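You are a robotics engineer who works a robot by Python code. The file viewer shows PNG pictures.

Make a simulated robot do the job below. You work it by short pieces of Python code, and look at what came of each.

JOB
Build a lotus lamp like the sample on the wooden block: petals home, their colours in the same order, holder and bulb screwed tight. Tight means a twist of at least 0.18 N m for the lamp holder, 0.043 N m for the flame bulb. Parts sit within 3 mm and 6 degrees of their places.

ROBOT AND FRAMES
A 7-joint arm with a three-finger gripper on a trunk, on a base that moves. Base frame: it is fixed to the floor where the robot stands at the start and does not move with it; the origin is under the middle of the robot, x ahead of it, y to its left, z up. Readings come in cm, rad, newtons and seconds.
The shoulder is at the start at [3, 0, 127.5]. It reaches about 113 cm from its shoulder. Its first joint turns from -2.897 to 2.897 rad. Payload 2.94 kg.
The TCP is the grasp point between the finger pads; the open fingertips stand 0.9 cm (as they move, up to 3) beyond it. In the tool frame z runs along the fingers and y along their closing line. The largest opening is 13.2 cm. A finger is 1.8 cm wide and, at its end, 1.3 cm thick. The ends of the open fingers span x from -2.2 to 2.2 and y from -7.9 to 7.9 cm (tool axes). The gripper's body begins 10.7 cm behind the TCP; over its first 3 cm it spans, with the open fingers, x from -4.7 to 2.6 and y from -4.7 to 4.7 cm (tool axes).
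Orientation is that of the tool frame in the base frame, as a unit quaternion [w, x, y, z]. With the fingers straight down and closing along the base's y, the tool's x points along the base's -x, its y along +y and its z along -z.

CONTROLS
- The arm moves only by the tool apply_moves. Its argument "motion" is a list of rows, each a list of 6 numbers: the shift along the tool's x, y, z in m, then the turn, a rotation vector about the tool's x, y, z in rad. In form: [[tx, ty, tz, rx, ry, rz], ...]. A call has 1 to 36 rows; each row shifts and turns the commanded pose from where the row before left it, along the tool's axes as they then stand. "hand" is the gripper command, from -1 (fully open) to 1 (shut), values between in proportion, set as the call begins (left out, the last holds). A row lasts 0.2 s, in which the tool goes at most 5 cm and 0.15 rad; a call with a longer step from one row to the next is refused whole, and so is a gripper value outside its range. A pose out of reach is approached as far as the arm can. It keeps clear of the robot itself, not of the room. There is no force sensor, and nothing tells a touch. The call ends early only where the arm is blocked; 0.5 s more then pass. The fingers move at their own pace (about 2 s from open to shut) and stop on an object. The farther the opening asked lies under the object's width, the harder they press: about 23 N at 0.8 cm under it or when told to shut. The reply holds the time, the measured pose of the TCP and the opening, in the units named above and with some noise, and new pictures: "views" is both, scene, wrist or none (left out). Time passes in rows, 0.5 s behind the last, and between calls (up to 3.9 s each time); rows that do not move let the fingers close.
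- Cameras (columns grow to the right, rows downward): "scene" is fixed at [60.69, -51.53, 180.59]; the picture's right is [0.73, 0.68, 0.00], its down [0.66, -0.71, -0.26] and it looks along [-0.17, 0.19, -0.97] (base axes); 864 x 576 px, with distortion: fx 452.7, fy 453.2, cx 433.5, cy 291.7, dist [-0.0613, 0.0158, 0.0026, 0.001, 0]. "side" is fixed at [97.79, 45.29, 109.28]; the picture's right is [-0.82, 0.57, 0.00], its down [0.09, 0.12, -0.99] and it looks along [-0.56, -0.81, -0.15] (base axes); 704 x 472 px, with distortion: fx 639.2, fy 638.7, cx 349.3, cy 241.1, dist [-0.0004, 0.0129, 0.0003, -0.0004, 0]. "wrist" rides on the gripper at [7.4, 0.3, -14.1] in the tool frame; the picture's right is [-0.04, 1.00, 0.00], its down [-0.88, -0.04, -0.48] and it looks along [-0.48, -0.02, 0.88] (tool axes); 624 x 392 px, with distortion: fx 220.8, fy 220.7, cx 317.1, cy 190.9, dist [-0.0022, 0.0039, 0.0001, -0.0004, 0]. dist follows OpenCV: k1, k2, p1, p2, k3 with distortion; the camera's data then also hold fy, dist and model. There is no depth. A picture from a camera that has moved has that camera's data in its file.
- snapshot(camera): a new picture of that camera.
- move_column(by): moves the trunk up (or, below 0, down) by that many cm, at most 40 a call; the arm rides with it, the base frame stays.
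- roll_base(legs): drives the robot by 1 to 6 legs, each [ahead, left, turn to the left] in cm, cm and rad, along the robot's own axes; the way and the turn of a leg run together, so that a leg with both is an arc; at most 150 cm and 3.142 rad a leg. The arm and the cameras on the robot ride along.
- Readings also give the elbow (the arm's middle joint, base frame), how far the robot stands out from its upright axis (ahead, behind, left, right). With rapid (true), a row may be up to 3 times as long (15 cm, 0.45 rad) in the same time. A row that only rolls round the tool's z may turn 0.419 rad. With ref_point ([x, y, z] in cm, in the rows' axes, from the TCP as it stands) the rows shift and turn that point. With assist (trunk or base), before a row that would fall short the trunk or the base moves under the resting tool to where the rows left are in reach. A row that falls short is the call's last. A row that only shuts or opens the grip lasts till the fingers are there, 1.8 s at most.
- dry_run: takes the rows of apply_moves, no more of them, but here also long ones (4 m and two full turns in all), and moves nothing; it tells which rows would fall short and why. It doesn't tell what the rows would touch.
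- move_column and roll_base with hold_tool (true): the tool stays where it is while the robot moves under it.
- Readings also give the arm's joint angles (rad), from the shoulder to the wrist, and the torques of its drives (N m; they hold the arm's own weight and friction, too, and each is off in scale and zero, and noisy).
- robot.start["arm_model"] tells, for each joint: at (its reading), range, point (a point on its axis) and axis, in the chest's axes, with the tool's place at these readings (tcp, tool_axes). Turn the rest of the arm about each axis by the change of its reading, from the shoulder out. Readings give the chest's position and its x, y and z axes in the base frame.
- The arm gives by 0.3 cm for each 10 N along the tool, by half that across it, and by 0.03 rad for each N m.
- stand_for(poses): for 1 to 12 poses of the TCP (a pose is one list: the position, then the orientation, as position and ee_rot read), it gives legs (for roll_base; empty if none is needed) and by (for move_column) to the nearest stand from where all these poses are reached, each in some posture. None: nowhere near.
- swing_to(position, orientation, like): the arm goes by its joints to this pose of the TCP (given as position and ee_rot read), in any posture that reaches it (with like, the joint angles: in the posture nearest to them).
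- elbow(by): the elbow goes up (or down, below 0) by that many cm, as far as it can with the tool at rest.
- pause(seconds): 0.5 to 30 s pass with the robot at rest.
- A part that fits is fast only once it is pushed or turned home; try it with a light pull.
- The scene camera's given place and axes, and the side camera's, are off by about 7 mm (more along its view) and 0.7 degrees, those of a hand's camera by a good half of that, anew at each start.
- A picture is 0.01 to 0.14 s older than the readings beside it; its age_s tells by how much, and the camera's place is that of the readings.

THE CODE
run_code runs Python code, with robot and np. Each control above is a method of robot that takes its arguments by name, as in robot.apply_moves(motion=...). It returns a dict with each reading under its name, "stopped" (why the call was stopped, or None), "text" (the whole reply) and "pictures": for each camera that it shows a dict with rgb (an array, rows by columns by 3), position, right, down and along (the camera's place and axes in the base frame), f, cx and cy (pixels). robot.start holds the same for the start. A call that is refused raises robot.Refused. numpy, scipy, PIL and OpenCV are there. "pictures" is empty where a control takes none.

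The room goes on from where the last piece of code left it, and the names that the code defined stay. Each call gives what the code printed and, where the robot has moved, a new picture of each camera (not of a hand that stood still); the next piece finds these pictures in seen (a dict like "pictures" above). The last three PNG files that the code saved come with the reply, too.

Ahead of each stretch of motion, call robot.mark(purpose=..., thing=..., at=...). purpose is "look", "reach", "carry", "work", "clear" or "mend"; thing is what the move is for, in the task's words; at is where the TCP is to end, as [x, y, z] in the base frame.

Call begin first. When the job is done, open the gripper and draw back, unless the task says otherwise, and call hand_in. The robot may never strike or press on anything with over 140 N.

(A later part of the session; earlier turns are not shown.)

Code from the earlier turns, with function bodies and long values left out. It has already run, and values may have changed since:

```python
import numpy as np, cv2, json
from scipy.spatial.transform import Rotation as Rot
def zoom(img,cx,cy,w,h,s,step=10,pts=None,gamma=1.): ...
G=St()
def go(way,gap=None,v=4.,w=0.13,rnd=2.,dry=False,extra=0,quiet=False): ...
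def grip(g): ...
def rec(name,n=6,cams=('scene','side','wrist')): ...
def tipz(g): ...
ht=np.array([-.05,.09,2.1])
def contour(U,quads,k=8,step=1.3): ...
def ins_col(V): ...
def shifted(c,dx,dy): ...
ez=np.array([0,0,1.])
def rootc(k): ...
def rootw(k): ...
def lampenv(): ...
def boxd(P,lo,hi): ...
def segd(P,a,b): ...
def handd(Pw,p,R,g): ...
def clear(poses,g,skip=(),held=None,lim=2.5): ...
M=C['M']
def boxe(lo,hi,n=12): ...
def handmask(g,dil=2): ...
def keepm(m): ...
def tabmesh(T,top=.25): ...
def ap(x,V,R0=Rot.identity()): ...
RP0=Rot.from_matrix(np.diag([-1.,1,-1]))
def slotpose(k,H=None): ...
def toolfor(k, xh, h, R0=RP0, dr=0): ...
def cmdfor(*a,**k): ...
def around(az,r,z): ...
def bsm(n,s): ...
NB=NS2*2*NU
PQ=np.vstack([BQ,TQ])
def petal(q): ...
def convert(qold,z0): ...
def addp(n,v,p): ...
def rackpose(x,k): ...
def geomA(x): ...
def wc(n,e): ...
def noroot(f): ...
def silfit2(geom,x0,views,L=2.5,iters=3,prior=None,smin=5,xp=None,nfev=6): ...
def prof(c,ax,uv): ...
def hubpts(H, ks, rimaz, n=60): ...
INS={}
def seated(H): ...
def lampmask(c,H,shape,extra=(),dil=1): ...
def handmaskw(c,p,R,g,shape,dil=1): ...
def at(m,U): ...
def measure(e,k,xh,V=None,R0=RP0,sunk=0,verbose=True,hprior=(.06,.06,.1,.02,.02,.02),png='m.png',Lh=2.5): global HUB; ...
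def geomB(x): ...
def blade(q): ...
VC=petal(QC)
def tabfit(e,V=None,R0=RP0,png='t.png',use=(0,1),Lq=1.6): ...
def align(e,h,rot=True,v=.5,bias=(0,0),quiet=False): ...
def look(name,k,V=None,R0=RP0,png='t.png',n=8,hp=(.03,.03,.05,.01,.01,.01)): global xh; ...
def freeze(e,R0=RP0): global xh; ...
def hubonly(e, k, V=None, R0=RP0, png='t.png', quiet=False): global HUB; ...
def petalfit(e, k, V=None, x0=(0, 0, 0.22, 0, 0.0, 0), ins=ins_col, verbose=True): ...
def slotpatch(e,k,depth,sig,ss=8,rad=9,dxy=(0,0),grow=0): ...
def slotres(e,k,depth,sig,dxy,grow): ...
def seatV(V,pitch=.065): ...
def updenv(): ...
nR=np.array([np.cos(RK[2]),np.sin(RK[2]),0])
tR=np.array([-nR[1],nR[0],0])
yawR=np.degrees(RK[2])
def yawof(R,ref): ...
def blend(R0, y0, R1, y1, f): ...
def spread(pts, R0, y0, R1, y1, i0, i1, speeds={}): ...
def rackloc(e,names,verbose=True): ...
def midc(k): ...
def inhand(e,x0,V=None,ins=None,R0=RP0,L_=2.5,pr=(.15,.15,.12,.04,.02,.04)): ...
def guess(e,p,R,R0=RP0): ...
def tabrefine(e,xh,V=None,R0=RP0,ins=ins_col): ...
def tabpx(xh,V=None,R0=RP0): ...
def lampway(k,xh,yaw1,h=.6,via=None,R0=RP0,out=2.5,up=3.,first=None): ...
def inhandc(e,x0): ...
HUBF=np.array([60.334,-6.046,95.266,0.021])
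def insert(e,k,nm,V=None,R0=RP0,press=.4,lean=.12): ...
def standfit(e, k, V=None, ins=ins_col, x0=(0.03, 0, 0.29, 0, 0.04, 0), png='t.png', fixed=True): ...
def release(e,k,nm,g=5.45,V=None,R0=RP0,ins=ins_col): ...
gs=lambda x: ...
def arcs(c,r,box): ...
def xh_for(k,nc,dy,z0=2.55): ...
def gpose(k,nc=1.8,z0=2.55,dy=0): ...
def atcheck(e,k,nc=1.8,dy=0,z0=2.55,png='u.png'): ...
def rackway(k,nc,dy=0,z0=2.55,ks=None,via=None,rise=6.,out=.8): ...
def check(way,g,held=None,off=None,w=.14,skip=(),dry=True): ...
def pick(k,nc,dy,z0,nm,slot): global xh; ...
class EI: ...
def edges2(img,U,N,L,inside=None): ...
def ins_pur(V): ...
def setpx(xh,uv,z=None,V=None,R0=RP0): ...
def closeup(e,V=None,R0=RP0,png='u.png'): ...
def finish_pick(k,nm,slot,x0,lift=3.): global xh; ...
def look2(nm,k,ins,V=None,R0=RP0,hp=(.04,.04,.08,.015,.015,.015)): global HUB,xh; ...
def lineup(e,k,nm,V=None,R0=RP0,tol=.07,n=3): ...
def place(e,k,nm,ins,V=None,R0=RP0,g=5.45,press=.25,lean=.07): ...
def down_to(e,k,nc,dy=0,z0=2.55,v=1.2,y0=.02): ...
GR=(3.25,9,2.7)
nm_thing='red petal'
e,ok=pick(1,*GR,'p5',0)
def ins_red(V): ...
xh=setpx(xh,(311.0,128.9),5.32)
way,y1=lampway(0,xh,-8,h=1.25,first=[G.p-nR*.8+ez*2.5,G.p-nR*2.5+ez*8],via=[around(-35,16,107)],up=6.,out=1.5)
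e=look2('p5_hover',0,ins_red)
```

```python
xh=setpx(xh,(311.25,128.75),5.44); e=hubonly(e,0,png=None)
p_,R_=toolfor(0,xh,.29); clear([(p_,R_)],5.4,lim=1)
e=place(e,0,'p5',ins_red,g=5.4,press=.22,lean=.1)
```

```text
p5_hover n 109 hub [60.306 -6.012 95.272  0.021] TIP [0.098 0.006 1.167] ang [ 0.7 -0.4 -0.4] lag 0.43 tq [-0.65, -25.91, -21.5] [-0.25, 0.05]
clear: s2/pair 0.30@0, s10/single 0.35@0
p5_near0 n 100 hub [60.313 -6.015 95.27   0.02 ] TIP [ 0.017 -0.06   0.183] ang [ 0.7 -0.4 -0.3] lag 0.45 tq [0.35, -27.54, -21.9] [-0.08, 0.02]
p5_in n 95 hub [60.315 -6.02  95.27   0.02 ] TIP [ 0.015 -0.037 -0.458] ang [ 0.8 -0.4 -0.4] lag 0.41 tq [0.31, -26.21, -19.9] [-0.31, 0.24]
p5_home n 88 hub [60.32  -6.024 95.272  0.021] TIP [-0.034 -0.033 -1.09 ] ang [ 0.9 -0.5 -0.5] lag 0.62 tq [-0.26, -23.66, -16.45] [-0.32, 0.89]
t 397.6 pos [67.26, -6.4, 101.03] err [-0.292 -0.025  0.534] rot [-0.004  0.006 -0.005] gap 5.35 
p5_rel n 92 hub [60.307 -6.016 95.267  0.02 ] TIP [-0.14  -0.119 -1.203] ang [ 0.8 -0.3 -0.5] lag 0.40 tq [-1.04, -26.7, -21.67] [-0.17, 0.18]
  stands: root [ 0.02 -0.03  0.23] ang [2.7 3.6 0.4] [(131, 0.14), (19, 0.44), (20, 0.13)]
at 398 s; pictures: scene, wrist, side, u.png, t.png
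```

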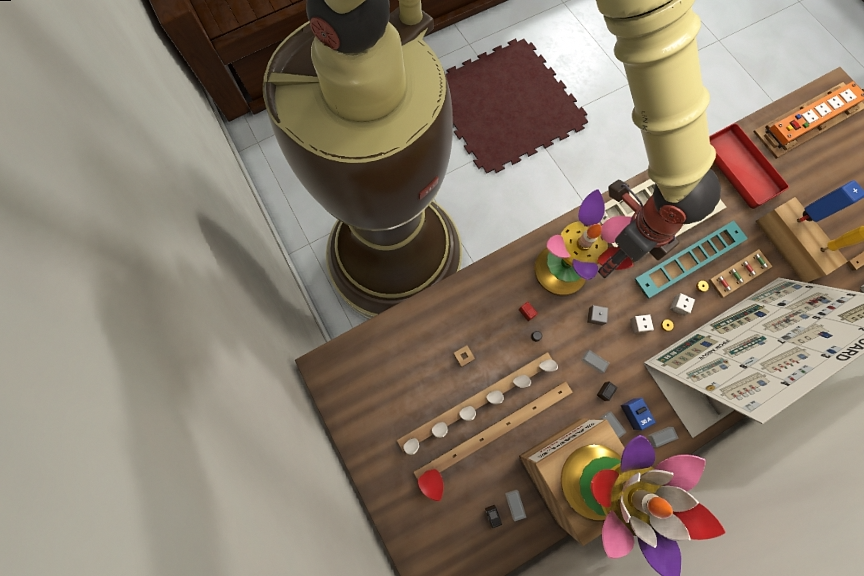

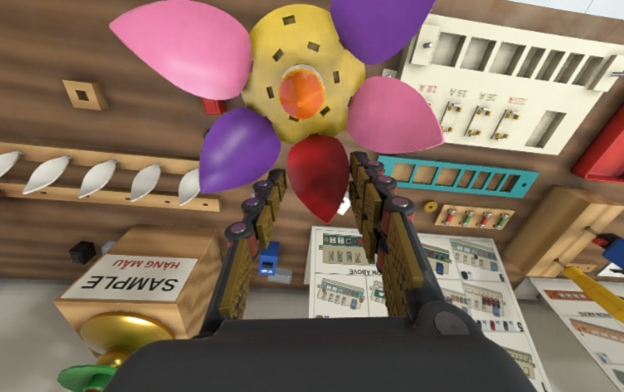

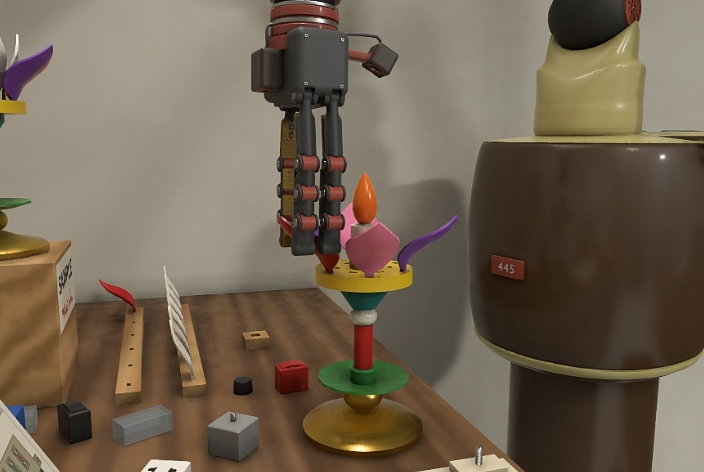

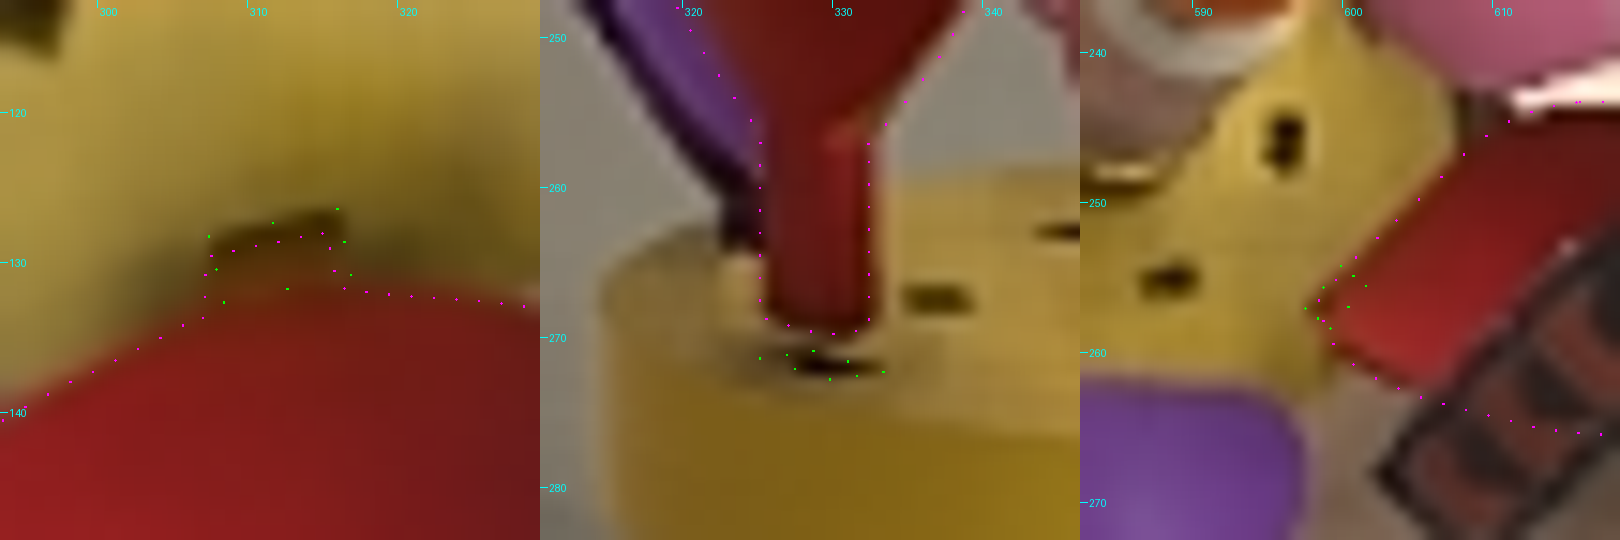

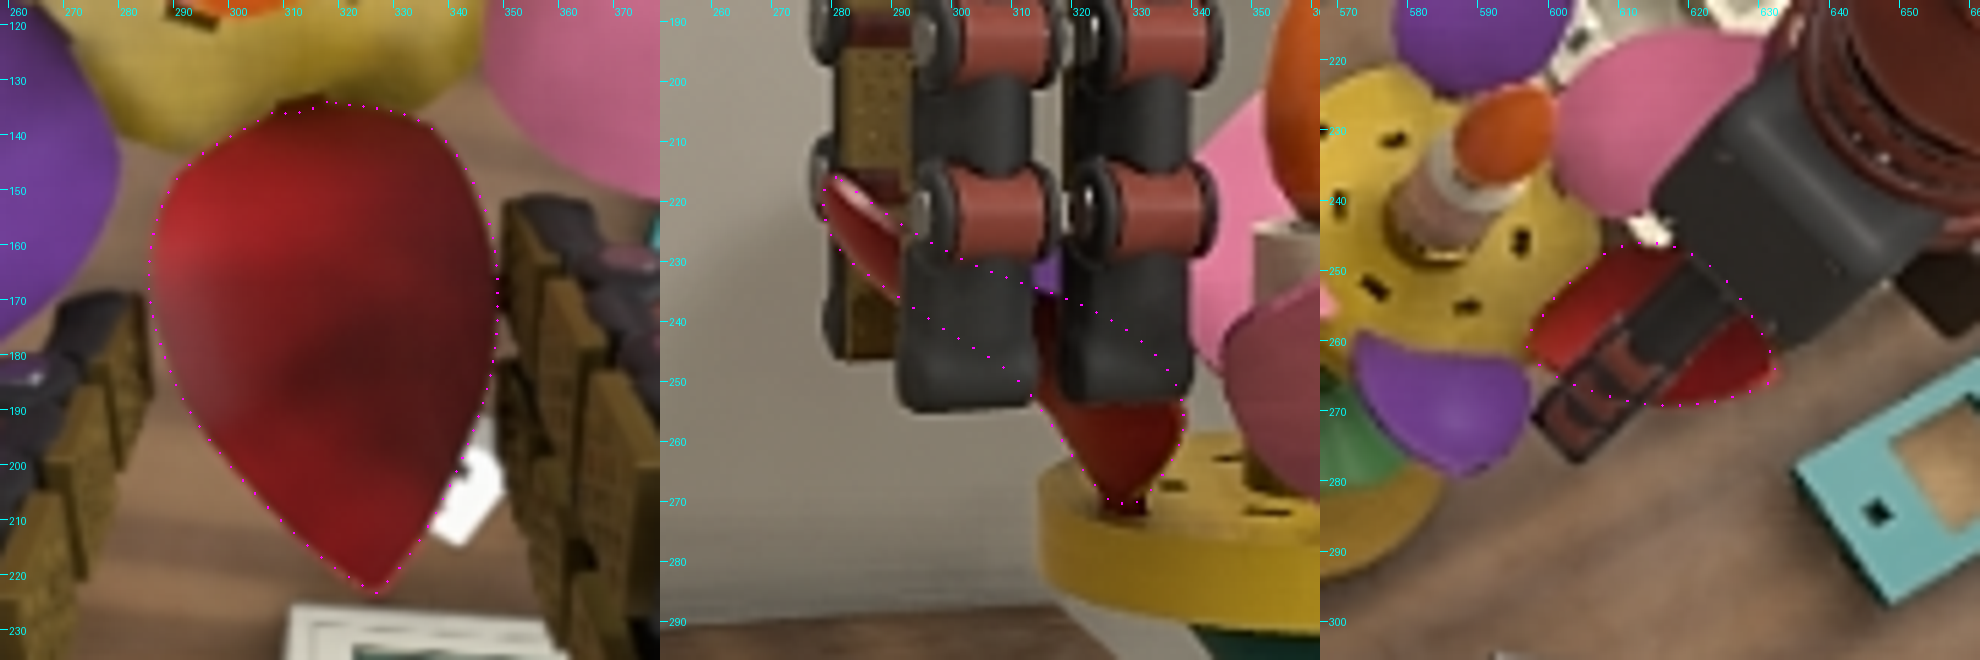

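```python
def padgaps(e,k,x,d=np.zeros(3),V=None,g=None):
    V=VC if V is None else V; p,R=e['T']; ps,Rs=slotpose(k,e['hub']); Vt=R.inv().apply(ps+Rs.apply(ap(np.array(x,float),V[:NB]))-p-Rs.apply(d))-[ht[0],.02,0]; g=g or e['r']['finger_gap']; Vt=Vt[Vt[:,2]<tipz(g)]
    a=-Vt[np.abs(Vt[:,0])<.9,1].min(); b=Vt[(np.abs(Vt[:,0])>.4)&(np.abs(Vt[:,0])<2.2),1].max(); return round(g/2-a,2),round(g/2-b,2)
print('now',padgaps(e,0,[.02,-.03,.25,.047,.063,.007]),'straight',padgaps(e,0,[.02,0,.25,0,.063,0]))
p_,R_=e['T']; ps,Rs=slotpose(0,e['hub']); HUB=e['hub'].copy(); updenv()
for d in[(0,.3,0),(0,.5,0),(0,.6,0),(0,.6,.5),(0,.55,1.),(-.3,.4,.8)]:
    print(d,padgaps(e,0,[.02,0,.25,0,.063,0],np.array(d)),end=' '); clear([(p_+Rs.apply(d),R_)],5.35,lim=1)
```

```text
now (np.float64(0.2), np.float64(0.1)) straight (np.float64(0.36), np.float64(-0.06))
(0, 0.3, 0) (np.float64(0.06), np.float64(0.23)) clear: s2/pair 0.19@0, s10/single 0.22@0
(0, 0.5, 0) (np.float64(-0.15), np.float64(0.43)) clear: s2/pair 0.12@0, s10/single 0.31@0
(0, 0.6, 0) (np.float64(-0.25), np.float64(0.53)) clear: s2/pair 0.09@0, s10/single 0.35@0
(0, 0.6, 0.5) (np.float64(-0.27), np.float64(0.55)) clear: s2/pair 0.10@0, s10/single 0.38@0
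(0, 0.55, 1.0) (np.float64(-0.15), np.float64(0.54)) clear: s2/pair 0.13@0, s10/single 0.39@0
(-0.3, 0.4, 0.8) (np.float64(-0.01), np.float64(0.32)) clear: s2/pair -0.09@0, s10/single 0.04@0
at 398 s; pictures: none, as the robot has not moved
```

```python
er=Rs.apply([1,0,0]); et=Rs.apply([0,1,0])
robot.mark(purpose='work',thing=nm_thing,at=list((G.p+et*.36).round(1)))
go([(G.p+et*.33+er*.04,None,.25)],rnd=.5,quiet=True)
e=hubonly(rec('p5_nudge',8),0,png=None); x=standfit(e,0,ins=ins_red); print(padgaps(e,0,x))
```

```text
p5_nudge n 92 hub [60.308 -6.024 95.269  0.02 ] TIP [-0.069  0.284 -1.264] ang [ 0.8 -0.3 -0.4] lag 0.34 tq [-0.19, -26.76, -21.55] [-0.12, 0.16]
  stands: root [ 0.02 -0.02  0.24] ang [1.7 3.5 1.3] [(143, 0.2), (17, 0.26), (26, 0.16)]
(np.float64(-0.12), np.float64(0.42))
at 398 s; pictures: scene, wrist, side, t.png
```

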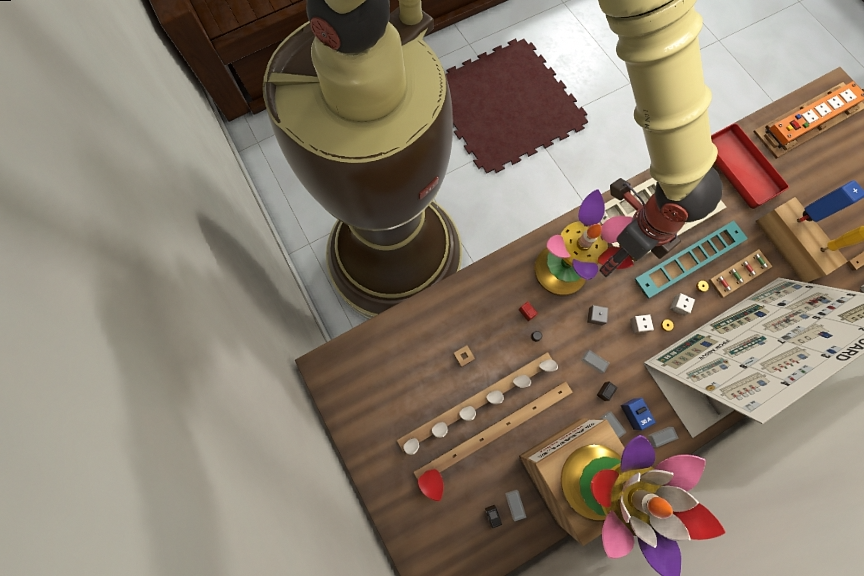

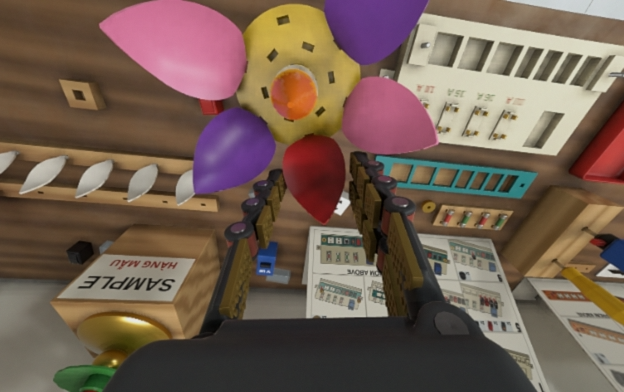

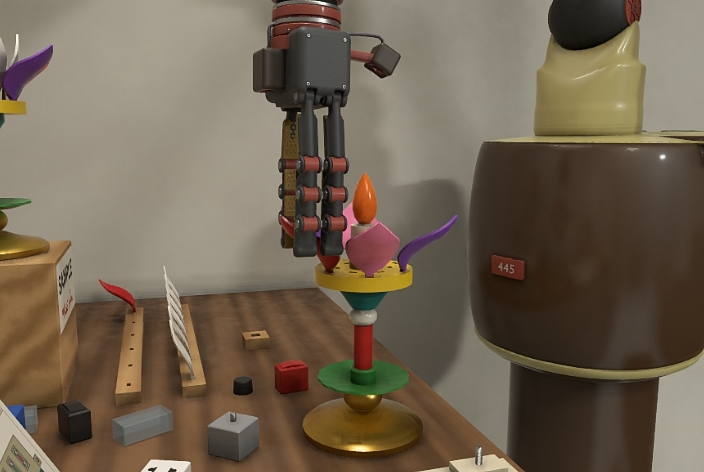

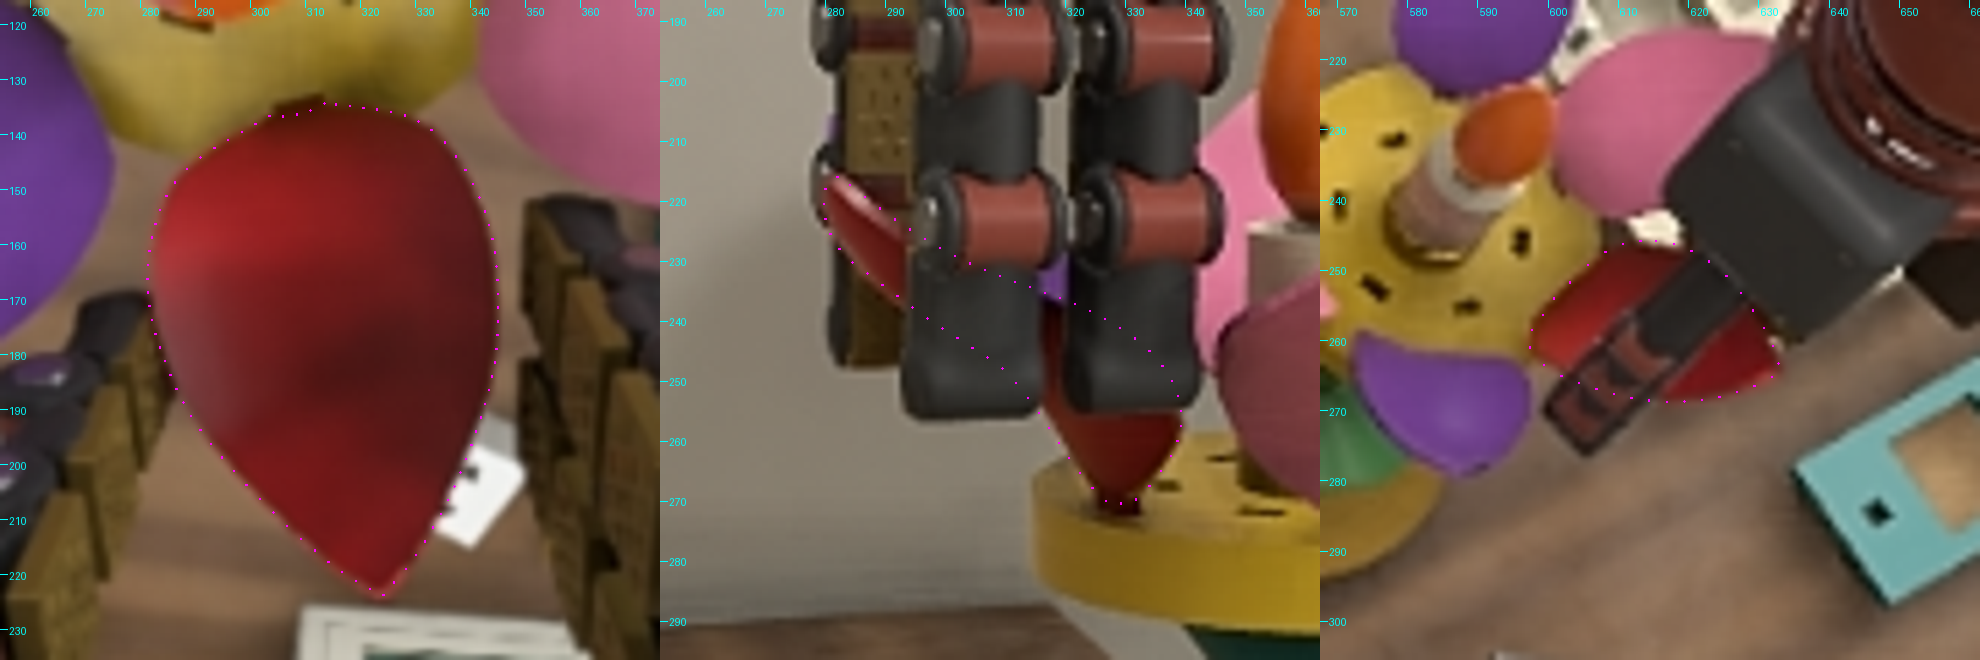

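```python
INS[0]=seatV(VC); HUB=HUBF.copy(); updenv(); OFFR=np.array([-.32,.38,.36])
def rackway(k,nc,dy=0,z0=2.55,ks=None,via=None,rise=6.,out=.8,first=None):
    p,R=gpose(k,nc,z0,dy); ph=p+ez*2.6-OFFR; R=Rot.from_rotvec([-.003,-.005,-.002])*R; er=slotpose(ks)[1].apply([1,0,0]); f=np.zeros(3) if first is None else first
    pts=[G.p.copy(),G.p+f+ez*.15,G.p+f+ez*3+er*.15,G.p+f+ez*rise+er*out]+(via or [])+[ph-nR*4+tR*2+ez*8,ph-nR*1.2+ez*1.6,ph]; n=len(pts)
    return spread(pts,G.R,G.yaw,R,yawR-dy,3,n-3,{1:.3,2:1.8,3:3.,n-1:1.6,n-2:3.5})
way=rackway(0,*GR,ks=0,rise=6,out=1.5,first=-et*.22+er*.08,via=[around(-40,17,105)]); check(way,5.4,off=np.array([-.25,.15,.4]))
```

```text
clear: s0/single -0.03@0, s2/pair 0.29@0, s0/pair 0.36@1, s10/single 0.42@0, c0/pair 0.85@21, c0/single 1.36@21
22 every row is in reach
at 398 s; pictures: scene, wrist, side
```

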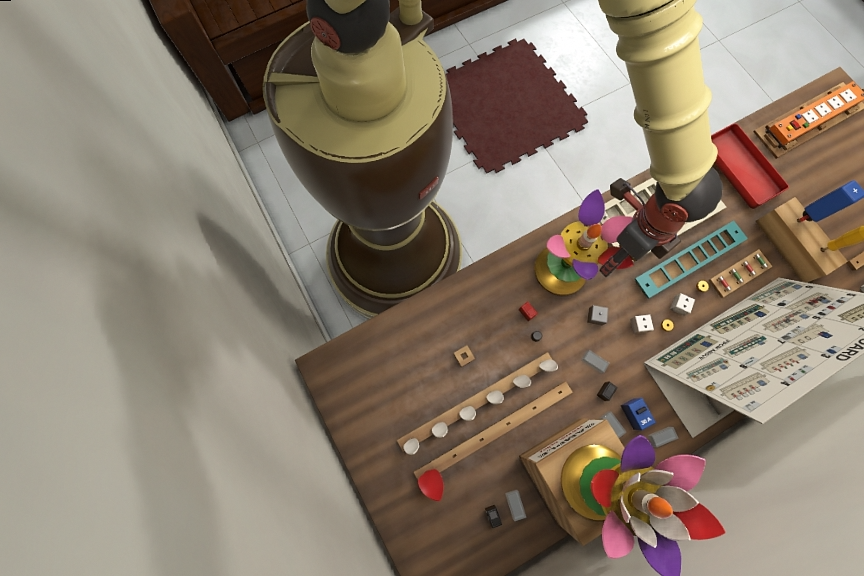

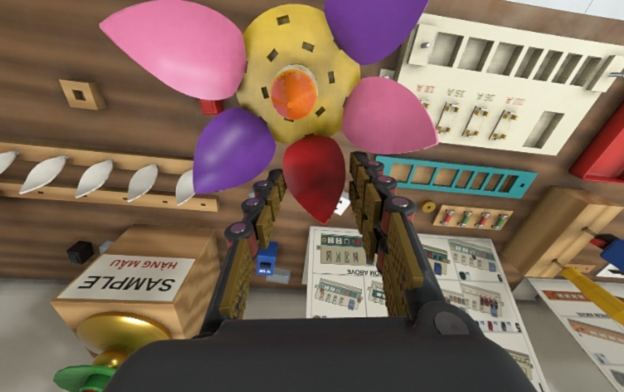

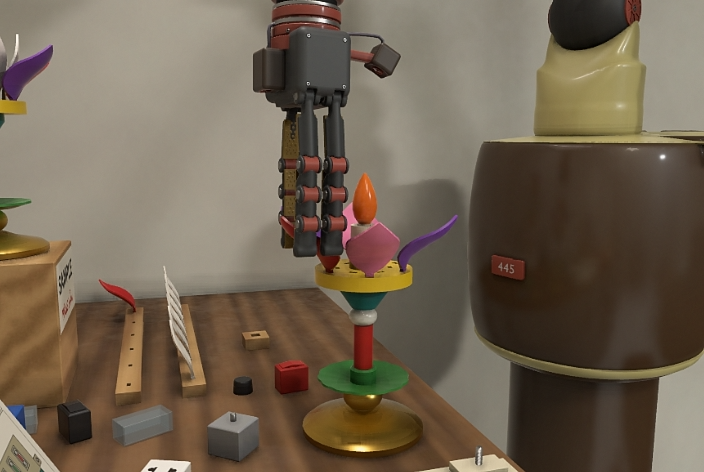

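```python
robot.mark(purpose='reach',thing=nm_thing,at=list(gpose(0,GR[0],GR[2],GR[1])[0].round(1)))
go(way,w=.14); G.yaw=yawR-9
e,ok=pick(0,*GR,'p6',6)
zoom(e['pics']['wrist']['rgb'],312,135,50,40,14,pts=[contour(M.proj(ap(xh,VC,RP0)),PQ,step=1.5)[0]]).save('t.png')
if ok:
    xr6=xh.copy()
    way,y1=lampway(6,xh,172,h=1.2,first=[G.p-nR*.8+ez*2.5,G.p-nR*2.5+ez*8],via=[around(-118,17,108)],up=6.,out=1.5); check(way,4.92,ap(xh,VC,RP0)); print(y1)
```

```text
t 404.0 pos [71.12, -62.55, 87.22] err [-0.159  0.213  0.18 ] rot [-0.002  0.006  0.001] gap 5.35 
rackloc [(137, 0.15)] true-cmd [-0.253  0.442  0.323] [ 0.005  0.004 -0.   ] dprior [-0.134  0.177  0.135  0.001 -0.    -0.001]
grasp point in tool [ 0.08 -0.09  2.56]
move [-0.08 -0.05 -2.56]
t 405.3 pos [71.18, -62.6, 84.81] err [-0.021  0.21   0.333] rot [-0.002  0.008  0.001] gap 5.35 
rackloc [(129, 0.25)] true-cmd [-0.215  0.463  0.251] [ 0.006  0.004 -0.001] dprior [-0.187  0.183 -0.039  0.001 -0.001 -0.002]
grasp point in tool [ 0.06 -0.05 -0.07]
t 406.7 pos [70.96, -62.53, 84.81] err [-0.241  0.28   0.333] rot [-0.003  0.002 -0.001] gap 4.75 
t 407.9 pos [70.92, -62.64, 87.8] err [-0.281  0.17   0.323] rot [-0.005  0.005 -0.001] gap 4.75 
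in hand [ 3.187 -0.407  5.283] [-2.   3.3  9.3] 139 0.23
tab refine 31 [-0.032  0.043]
guess [ 3.214 -0.372  5.204 -0.007  0.064  0.157] xh [ 3.156 -0.364  5.283 -0.035  0.058  0.163] [310.93 127.79]
clear: s4/single 1.16@32, lamp/held 1.30@32, s8/pair 1.30@32, s8/held 1.36@25, s4/held 1.62@32
33 every row is in reach
171.81927796383496
at 408 s; pictures: scene, wrist, side, u.png, v.png, t.png
```

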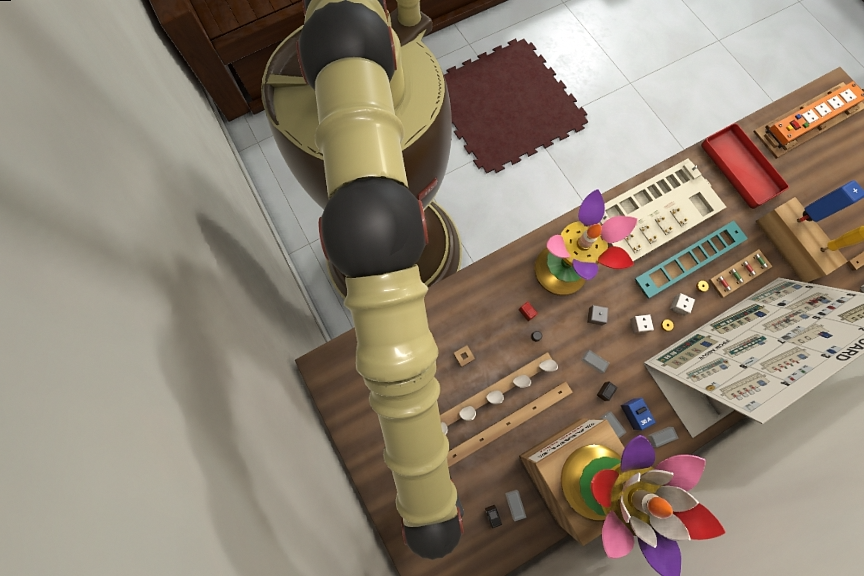

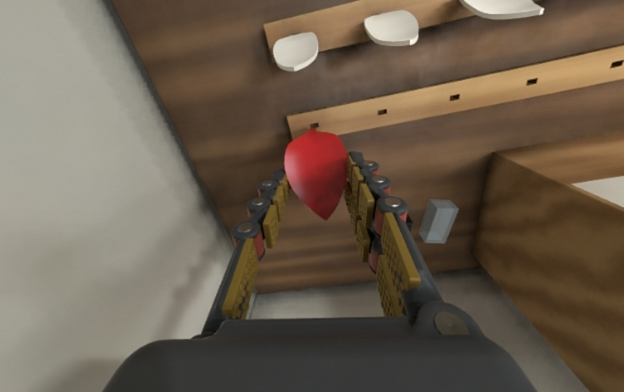

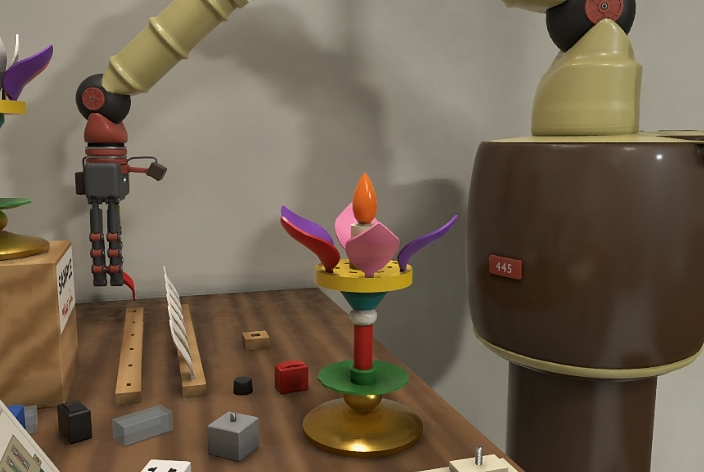

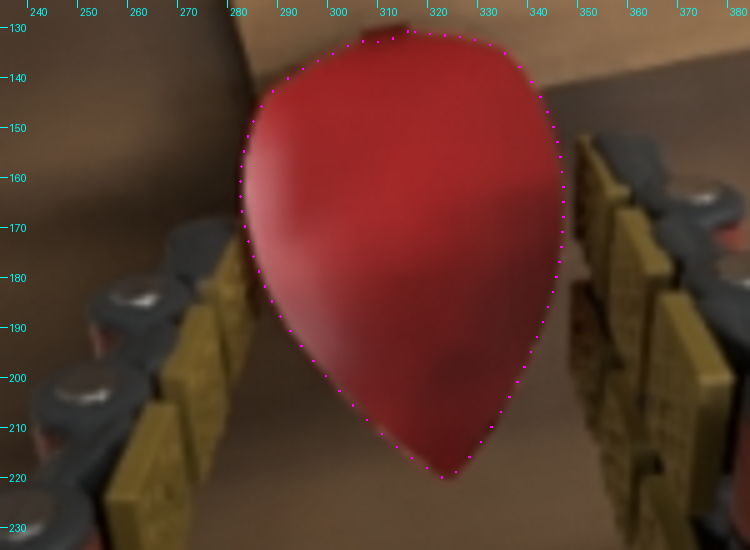

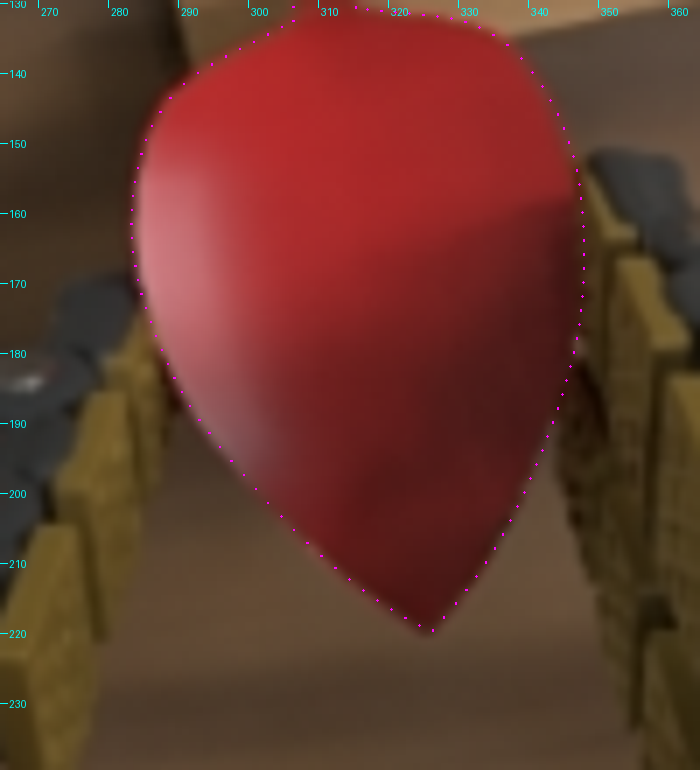

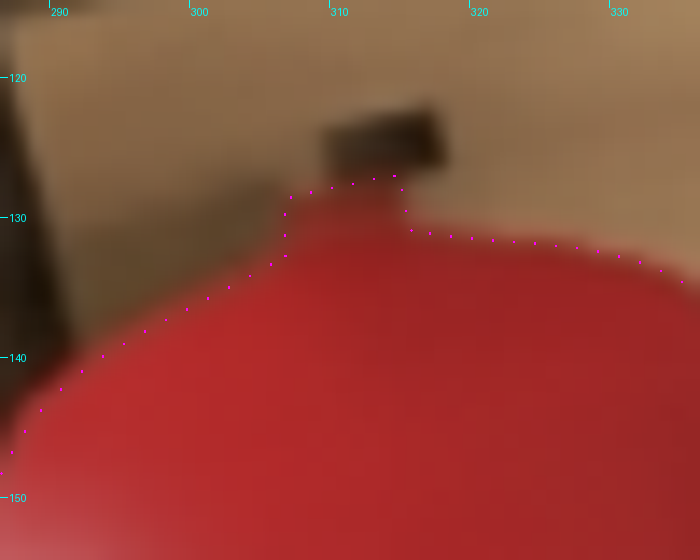

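```python
xh[3]=-.027; xh=setpx(xh,(311.15,127.8),5.35)
way,y1=lampway(6,xh,172,h=.9,first=[G.p-nR*.8+ez*2.5,G.p-nR*2.5+ez*8],via=[around(-120,18,110)],up=6.6,out=1.5); check(way,4.8,ap(xh,VC,RP0),dry=False)
go(way,w=.14); G.yaw=y1
e=hubonly(rec('p6_hover',8),6); closeup(e); print(G.last['joint angles'])
```

```text
clear: lamp/held 1.00@32, s4/single 1.04@32, s8/pair 1.09@32, s4/held 1.44@32, s8/held 1.45@32
t 415.4 pos [53.44, -6.08, 103.15] err [-0.164  0.056  0.585] rot [-0.001  0.    -0.004] gap 4.75 
p6_hover n 68 hub [60.242 -6.095 95.246  0.02 ] TIP [-0.234  0.015  0.887] ang [-0.1  0.1  0.1] lag 0.38 tq [-0.95, -20.47, -19.39] [-0.43, 0.45]
[-0.239, 0.124, 0.658, 1.808, -0.01, 0.609, -2.756]
at 415 s; pictures: scene, wrist, side, t.png, u.png
```

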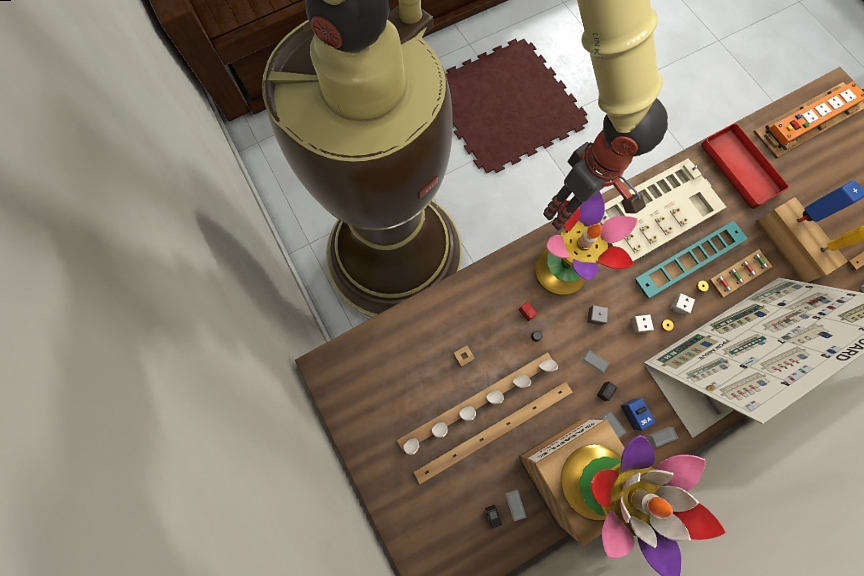

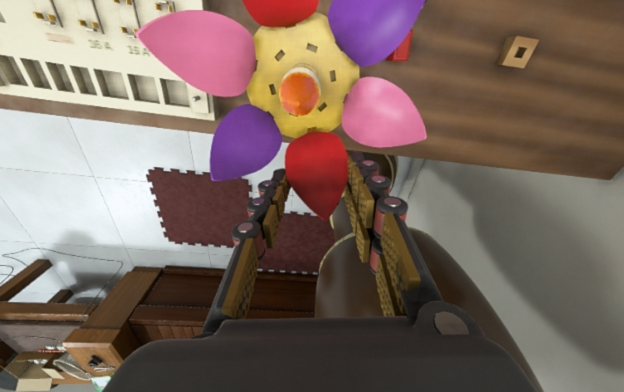

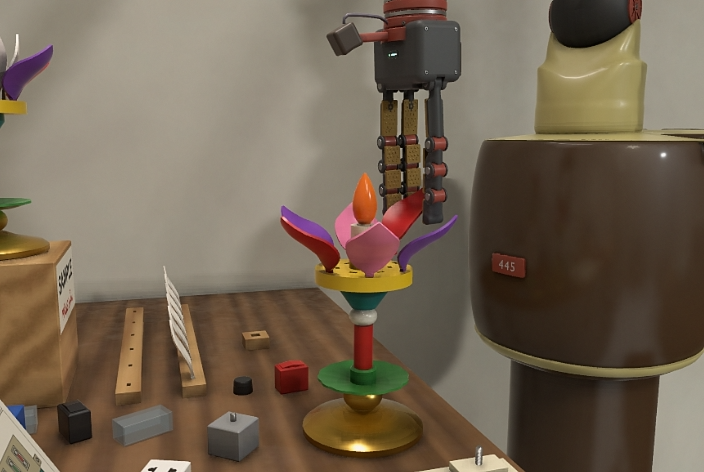

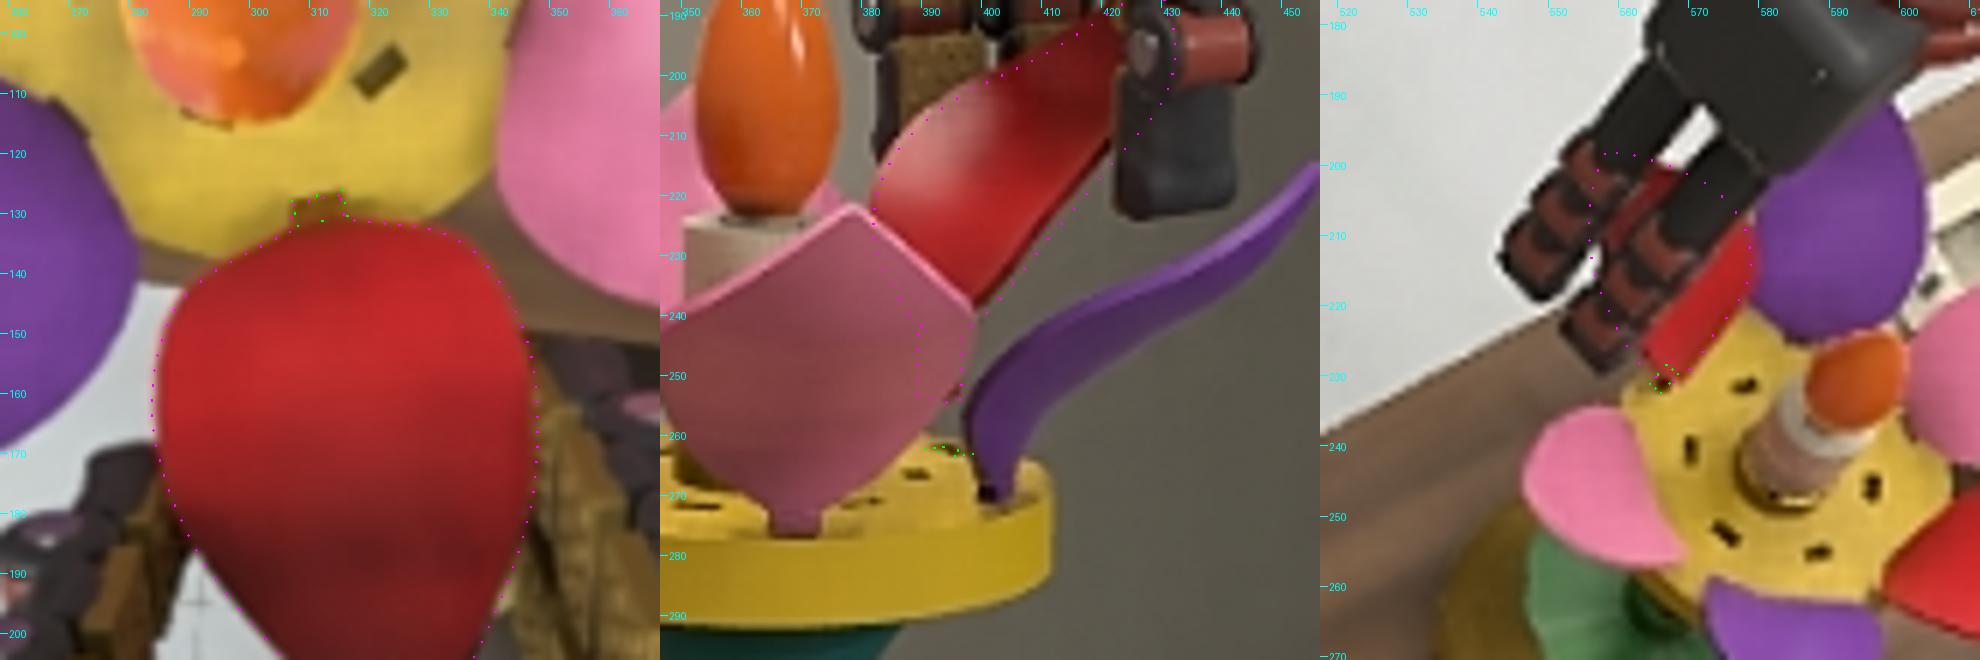

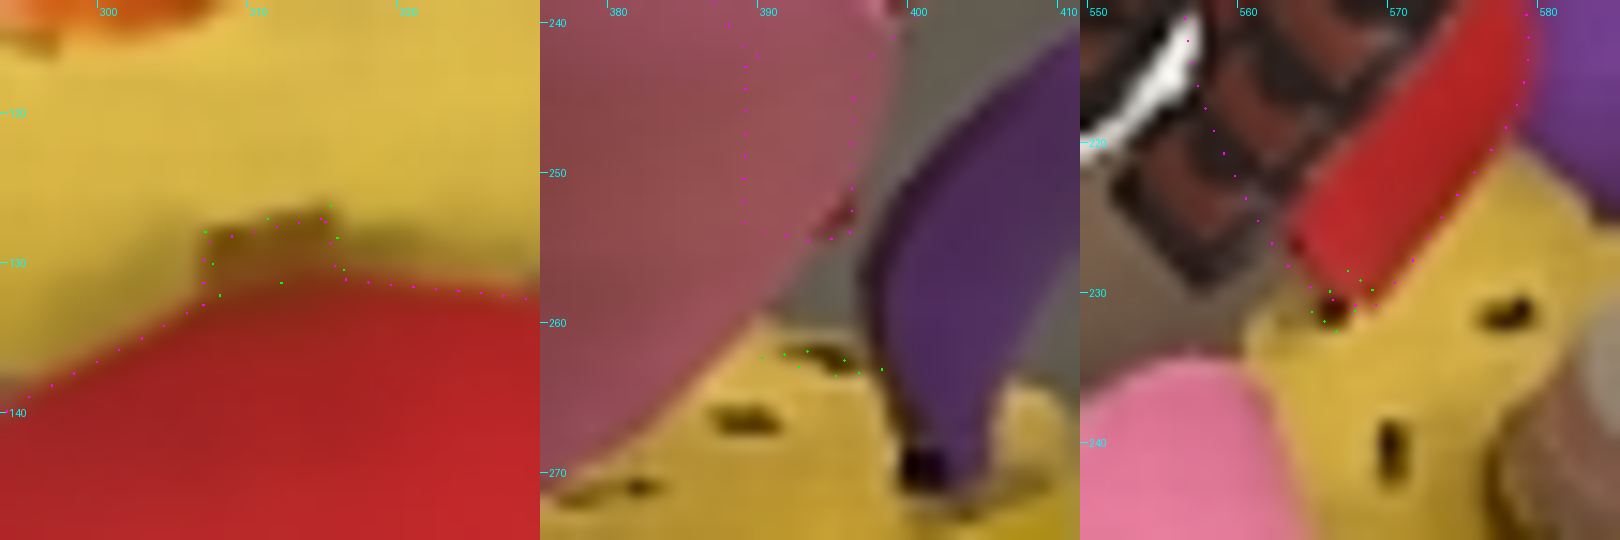

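```python
def release(e,k,nm,g=5.45,V=None,R0=RP0,ins=ins_col):
    ps,Rs=slotpose(k); p=e['pfree'].copy(); p[2]=G.p[2]+max(e['lag']-e['lag0']-.08,0); p+=Rs.apply([0,RDT-e['tip2'][1]*.5,0])
    go([(p,None,.5)],rnd=.5,quiet=True)
    robot.mark(purpose='clear',thing=nm_thing,at=list((G.p+ez*5).round(1)))
    grip(g); e=hubonly(rec(nm+'_rel',8),k,V,R0,png=None); e['stand']=standfit(e,k,V,ins); return e,e['stand']
RDT=.07
e=place(e,6,'p6',ins_red,g=5.4,press=.22,lean=.1)
if 'stand' in e: print(padgaps(e,6,e['stand']))
```

```text
p6_near0 n 68 hub [60.232 -6.061 95.262  0.02 ] TIP [-0.152  0.032  0.172] ang [-0.   0.2  0.1] lag 0.38 tq [-1.04, -21.58, -18.11] [-0.32, 0.22]
p6_near1 n 69 hub [60.226 -6.069 95.254  0.02 ] TIP [0.026 0.062 0.141] ang [-0.   0.2  0.1] lag 0.40 tq [-0.09, -21.02, -18.6] [-0.28, 0.44]
p6_in n 69 hub [60.254 -6.063 95.247  0.02 ] TIP [ 0.071  0.026 -0.411] ang [-0.   0.1  0.1] lag 0.42 tq [-0.54, -22.18, -19.57] [-0.2, 0.49]
p6_home n 64 hub [60.266 -6.075 95.248  0.02 ] TIP [ 0.027 -0.025 -1.127] ang [-0.   0.1  0.1] lag 0.59 tq [0.0, -19.48, -18.06] [-0.44, -0.39]
t 420.6 pos [53.11, -6.12, 100.98] err [-0.221  0.004  0.526] rot [ 0.001 -0.002 -0.006] gap 5.35 
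p6_rel n 63 hub [60.248 -6.067 95.255  0.021] TIP [ 0.048  0.066 -1.225] ang [-0.1 -0.   0.1] lag 0.39 tq [-0.99, -22.11, -19.59] [-0.41, 0.4]
  stands: root [-0.01  0.08  0.25] ang [-0.7  5.  -0.9] [(136, 0.16), (0, 0), (16, 0.12)]
(np.float64(0.21), np.float64(0.14))
at 421 s; pictures: scene, wrist, side, u.png, t.png
```

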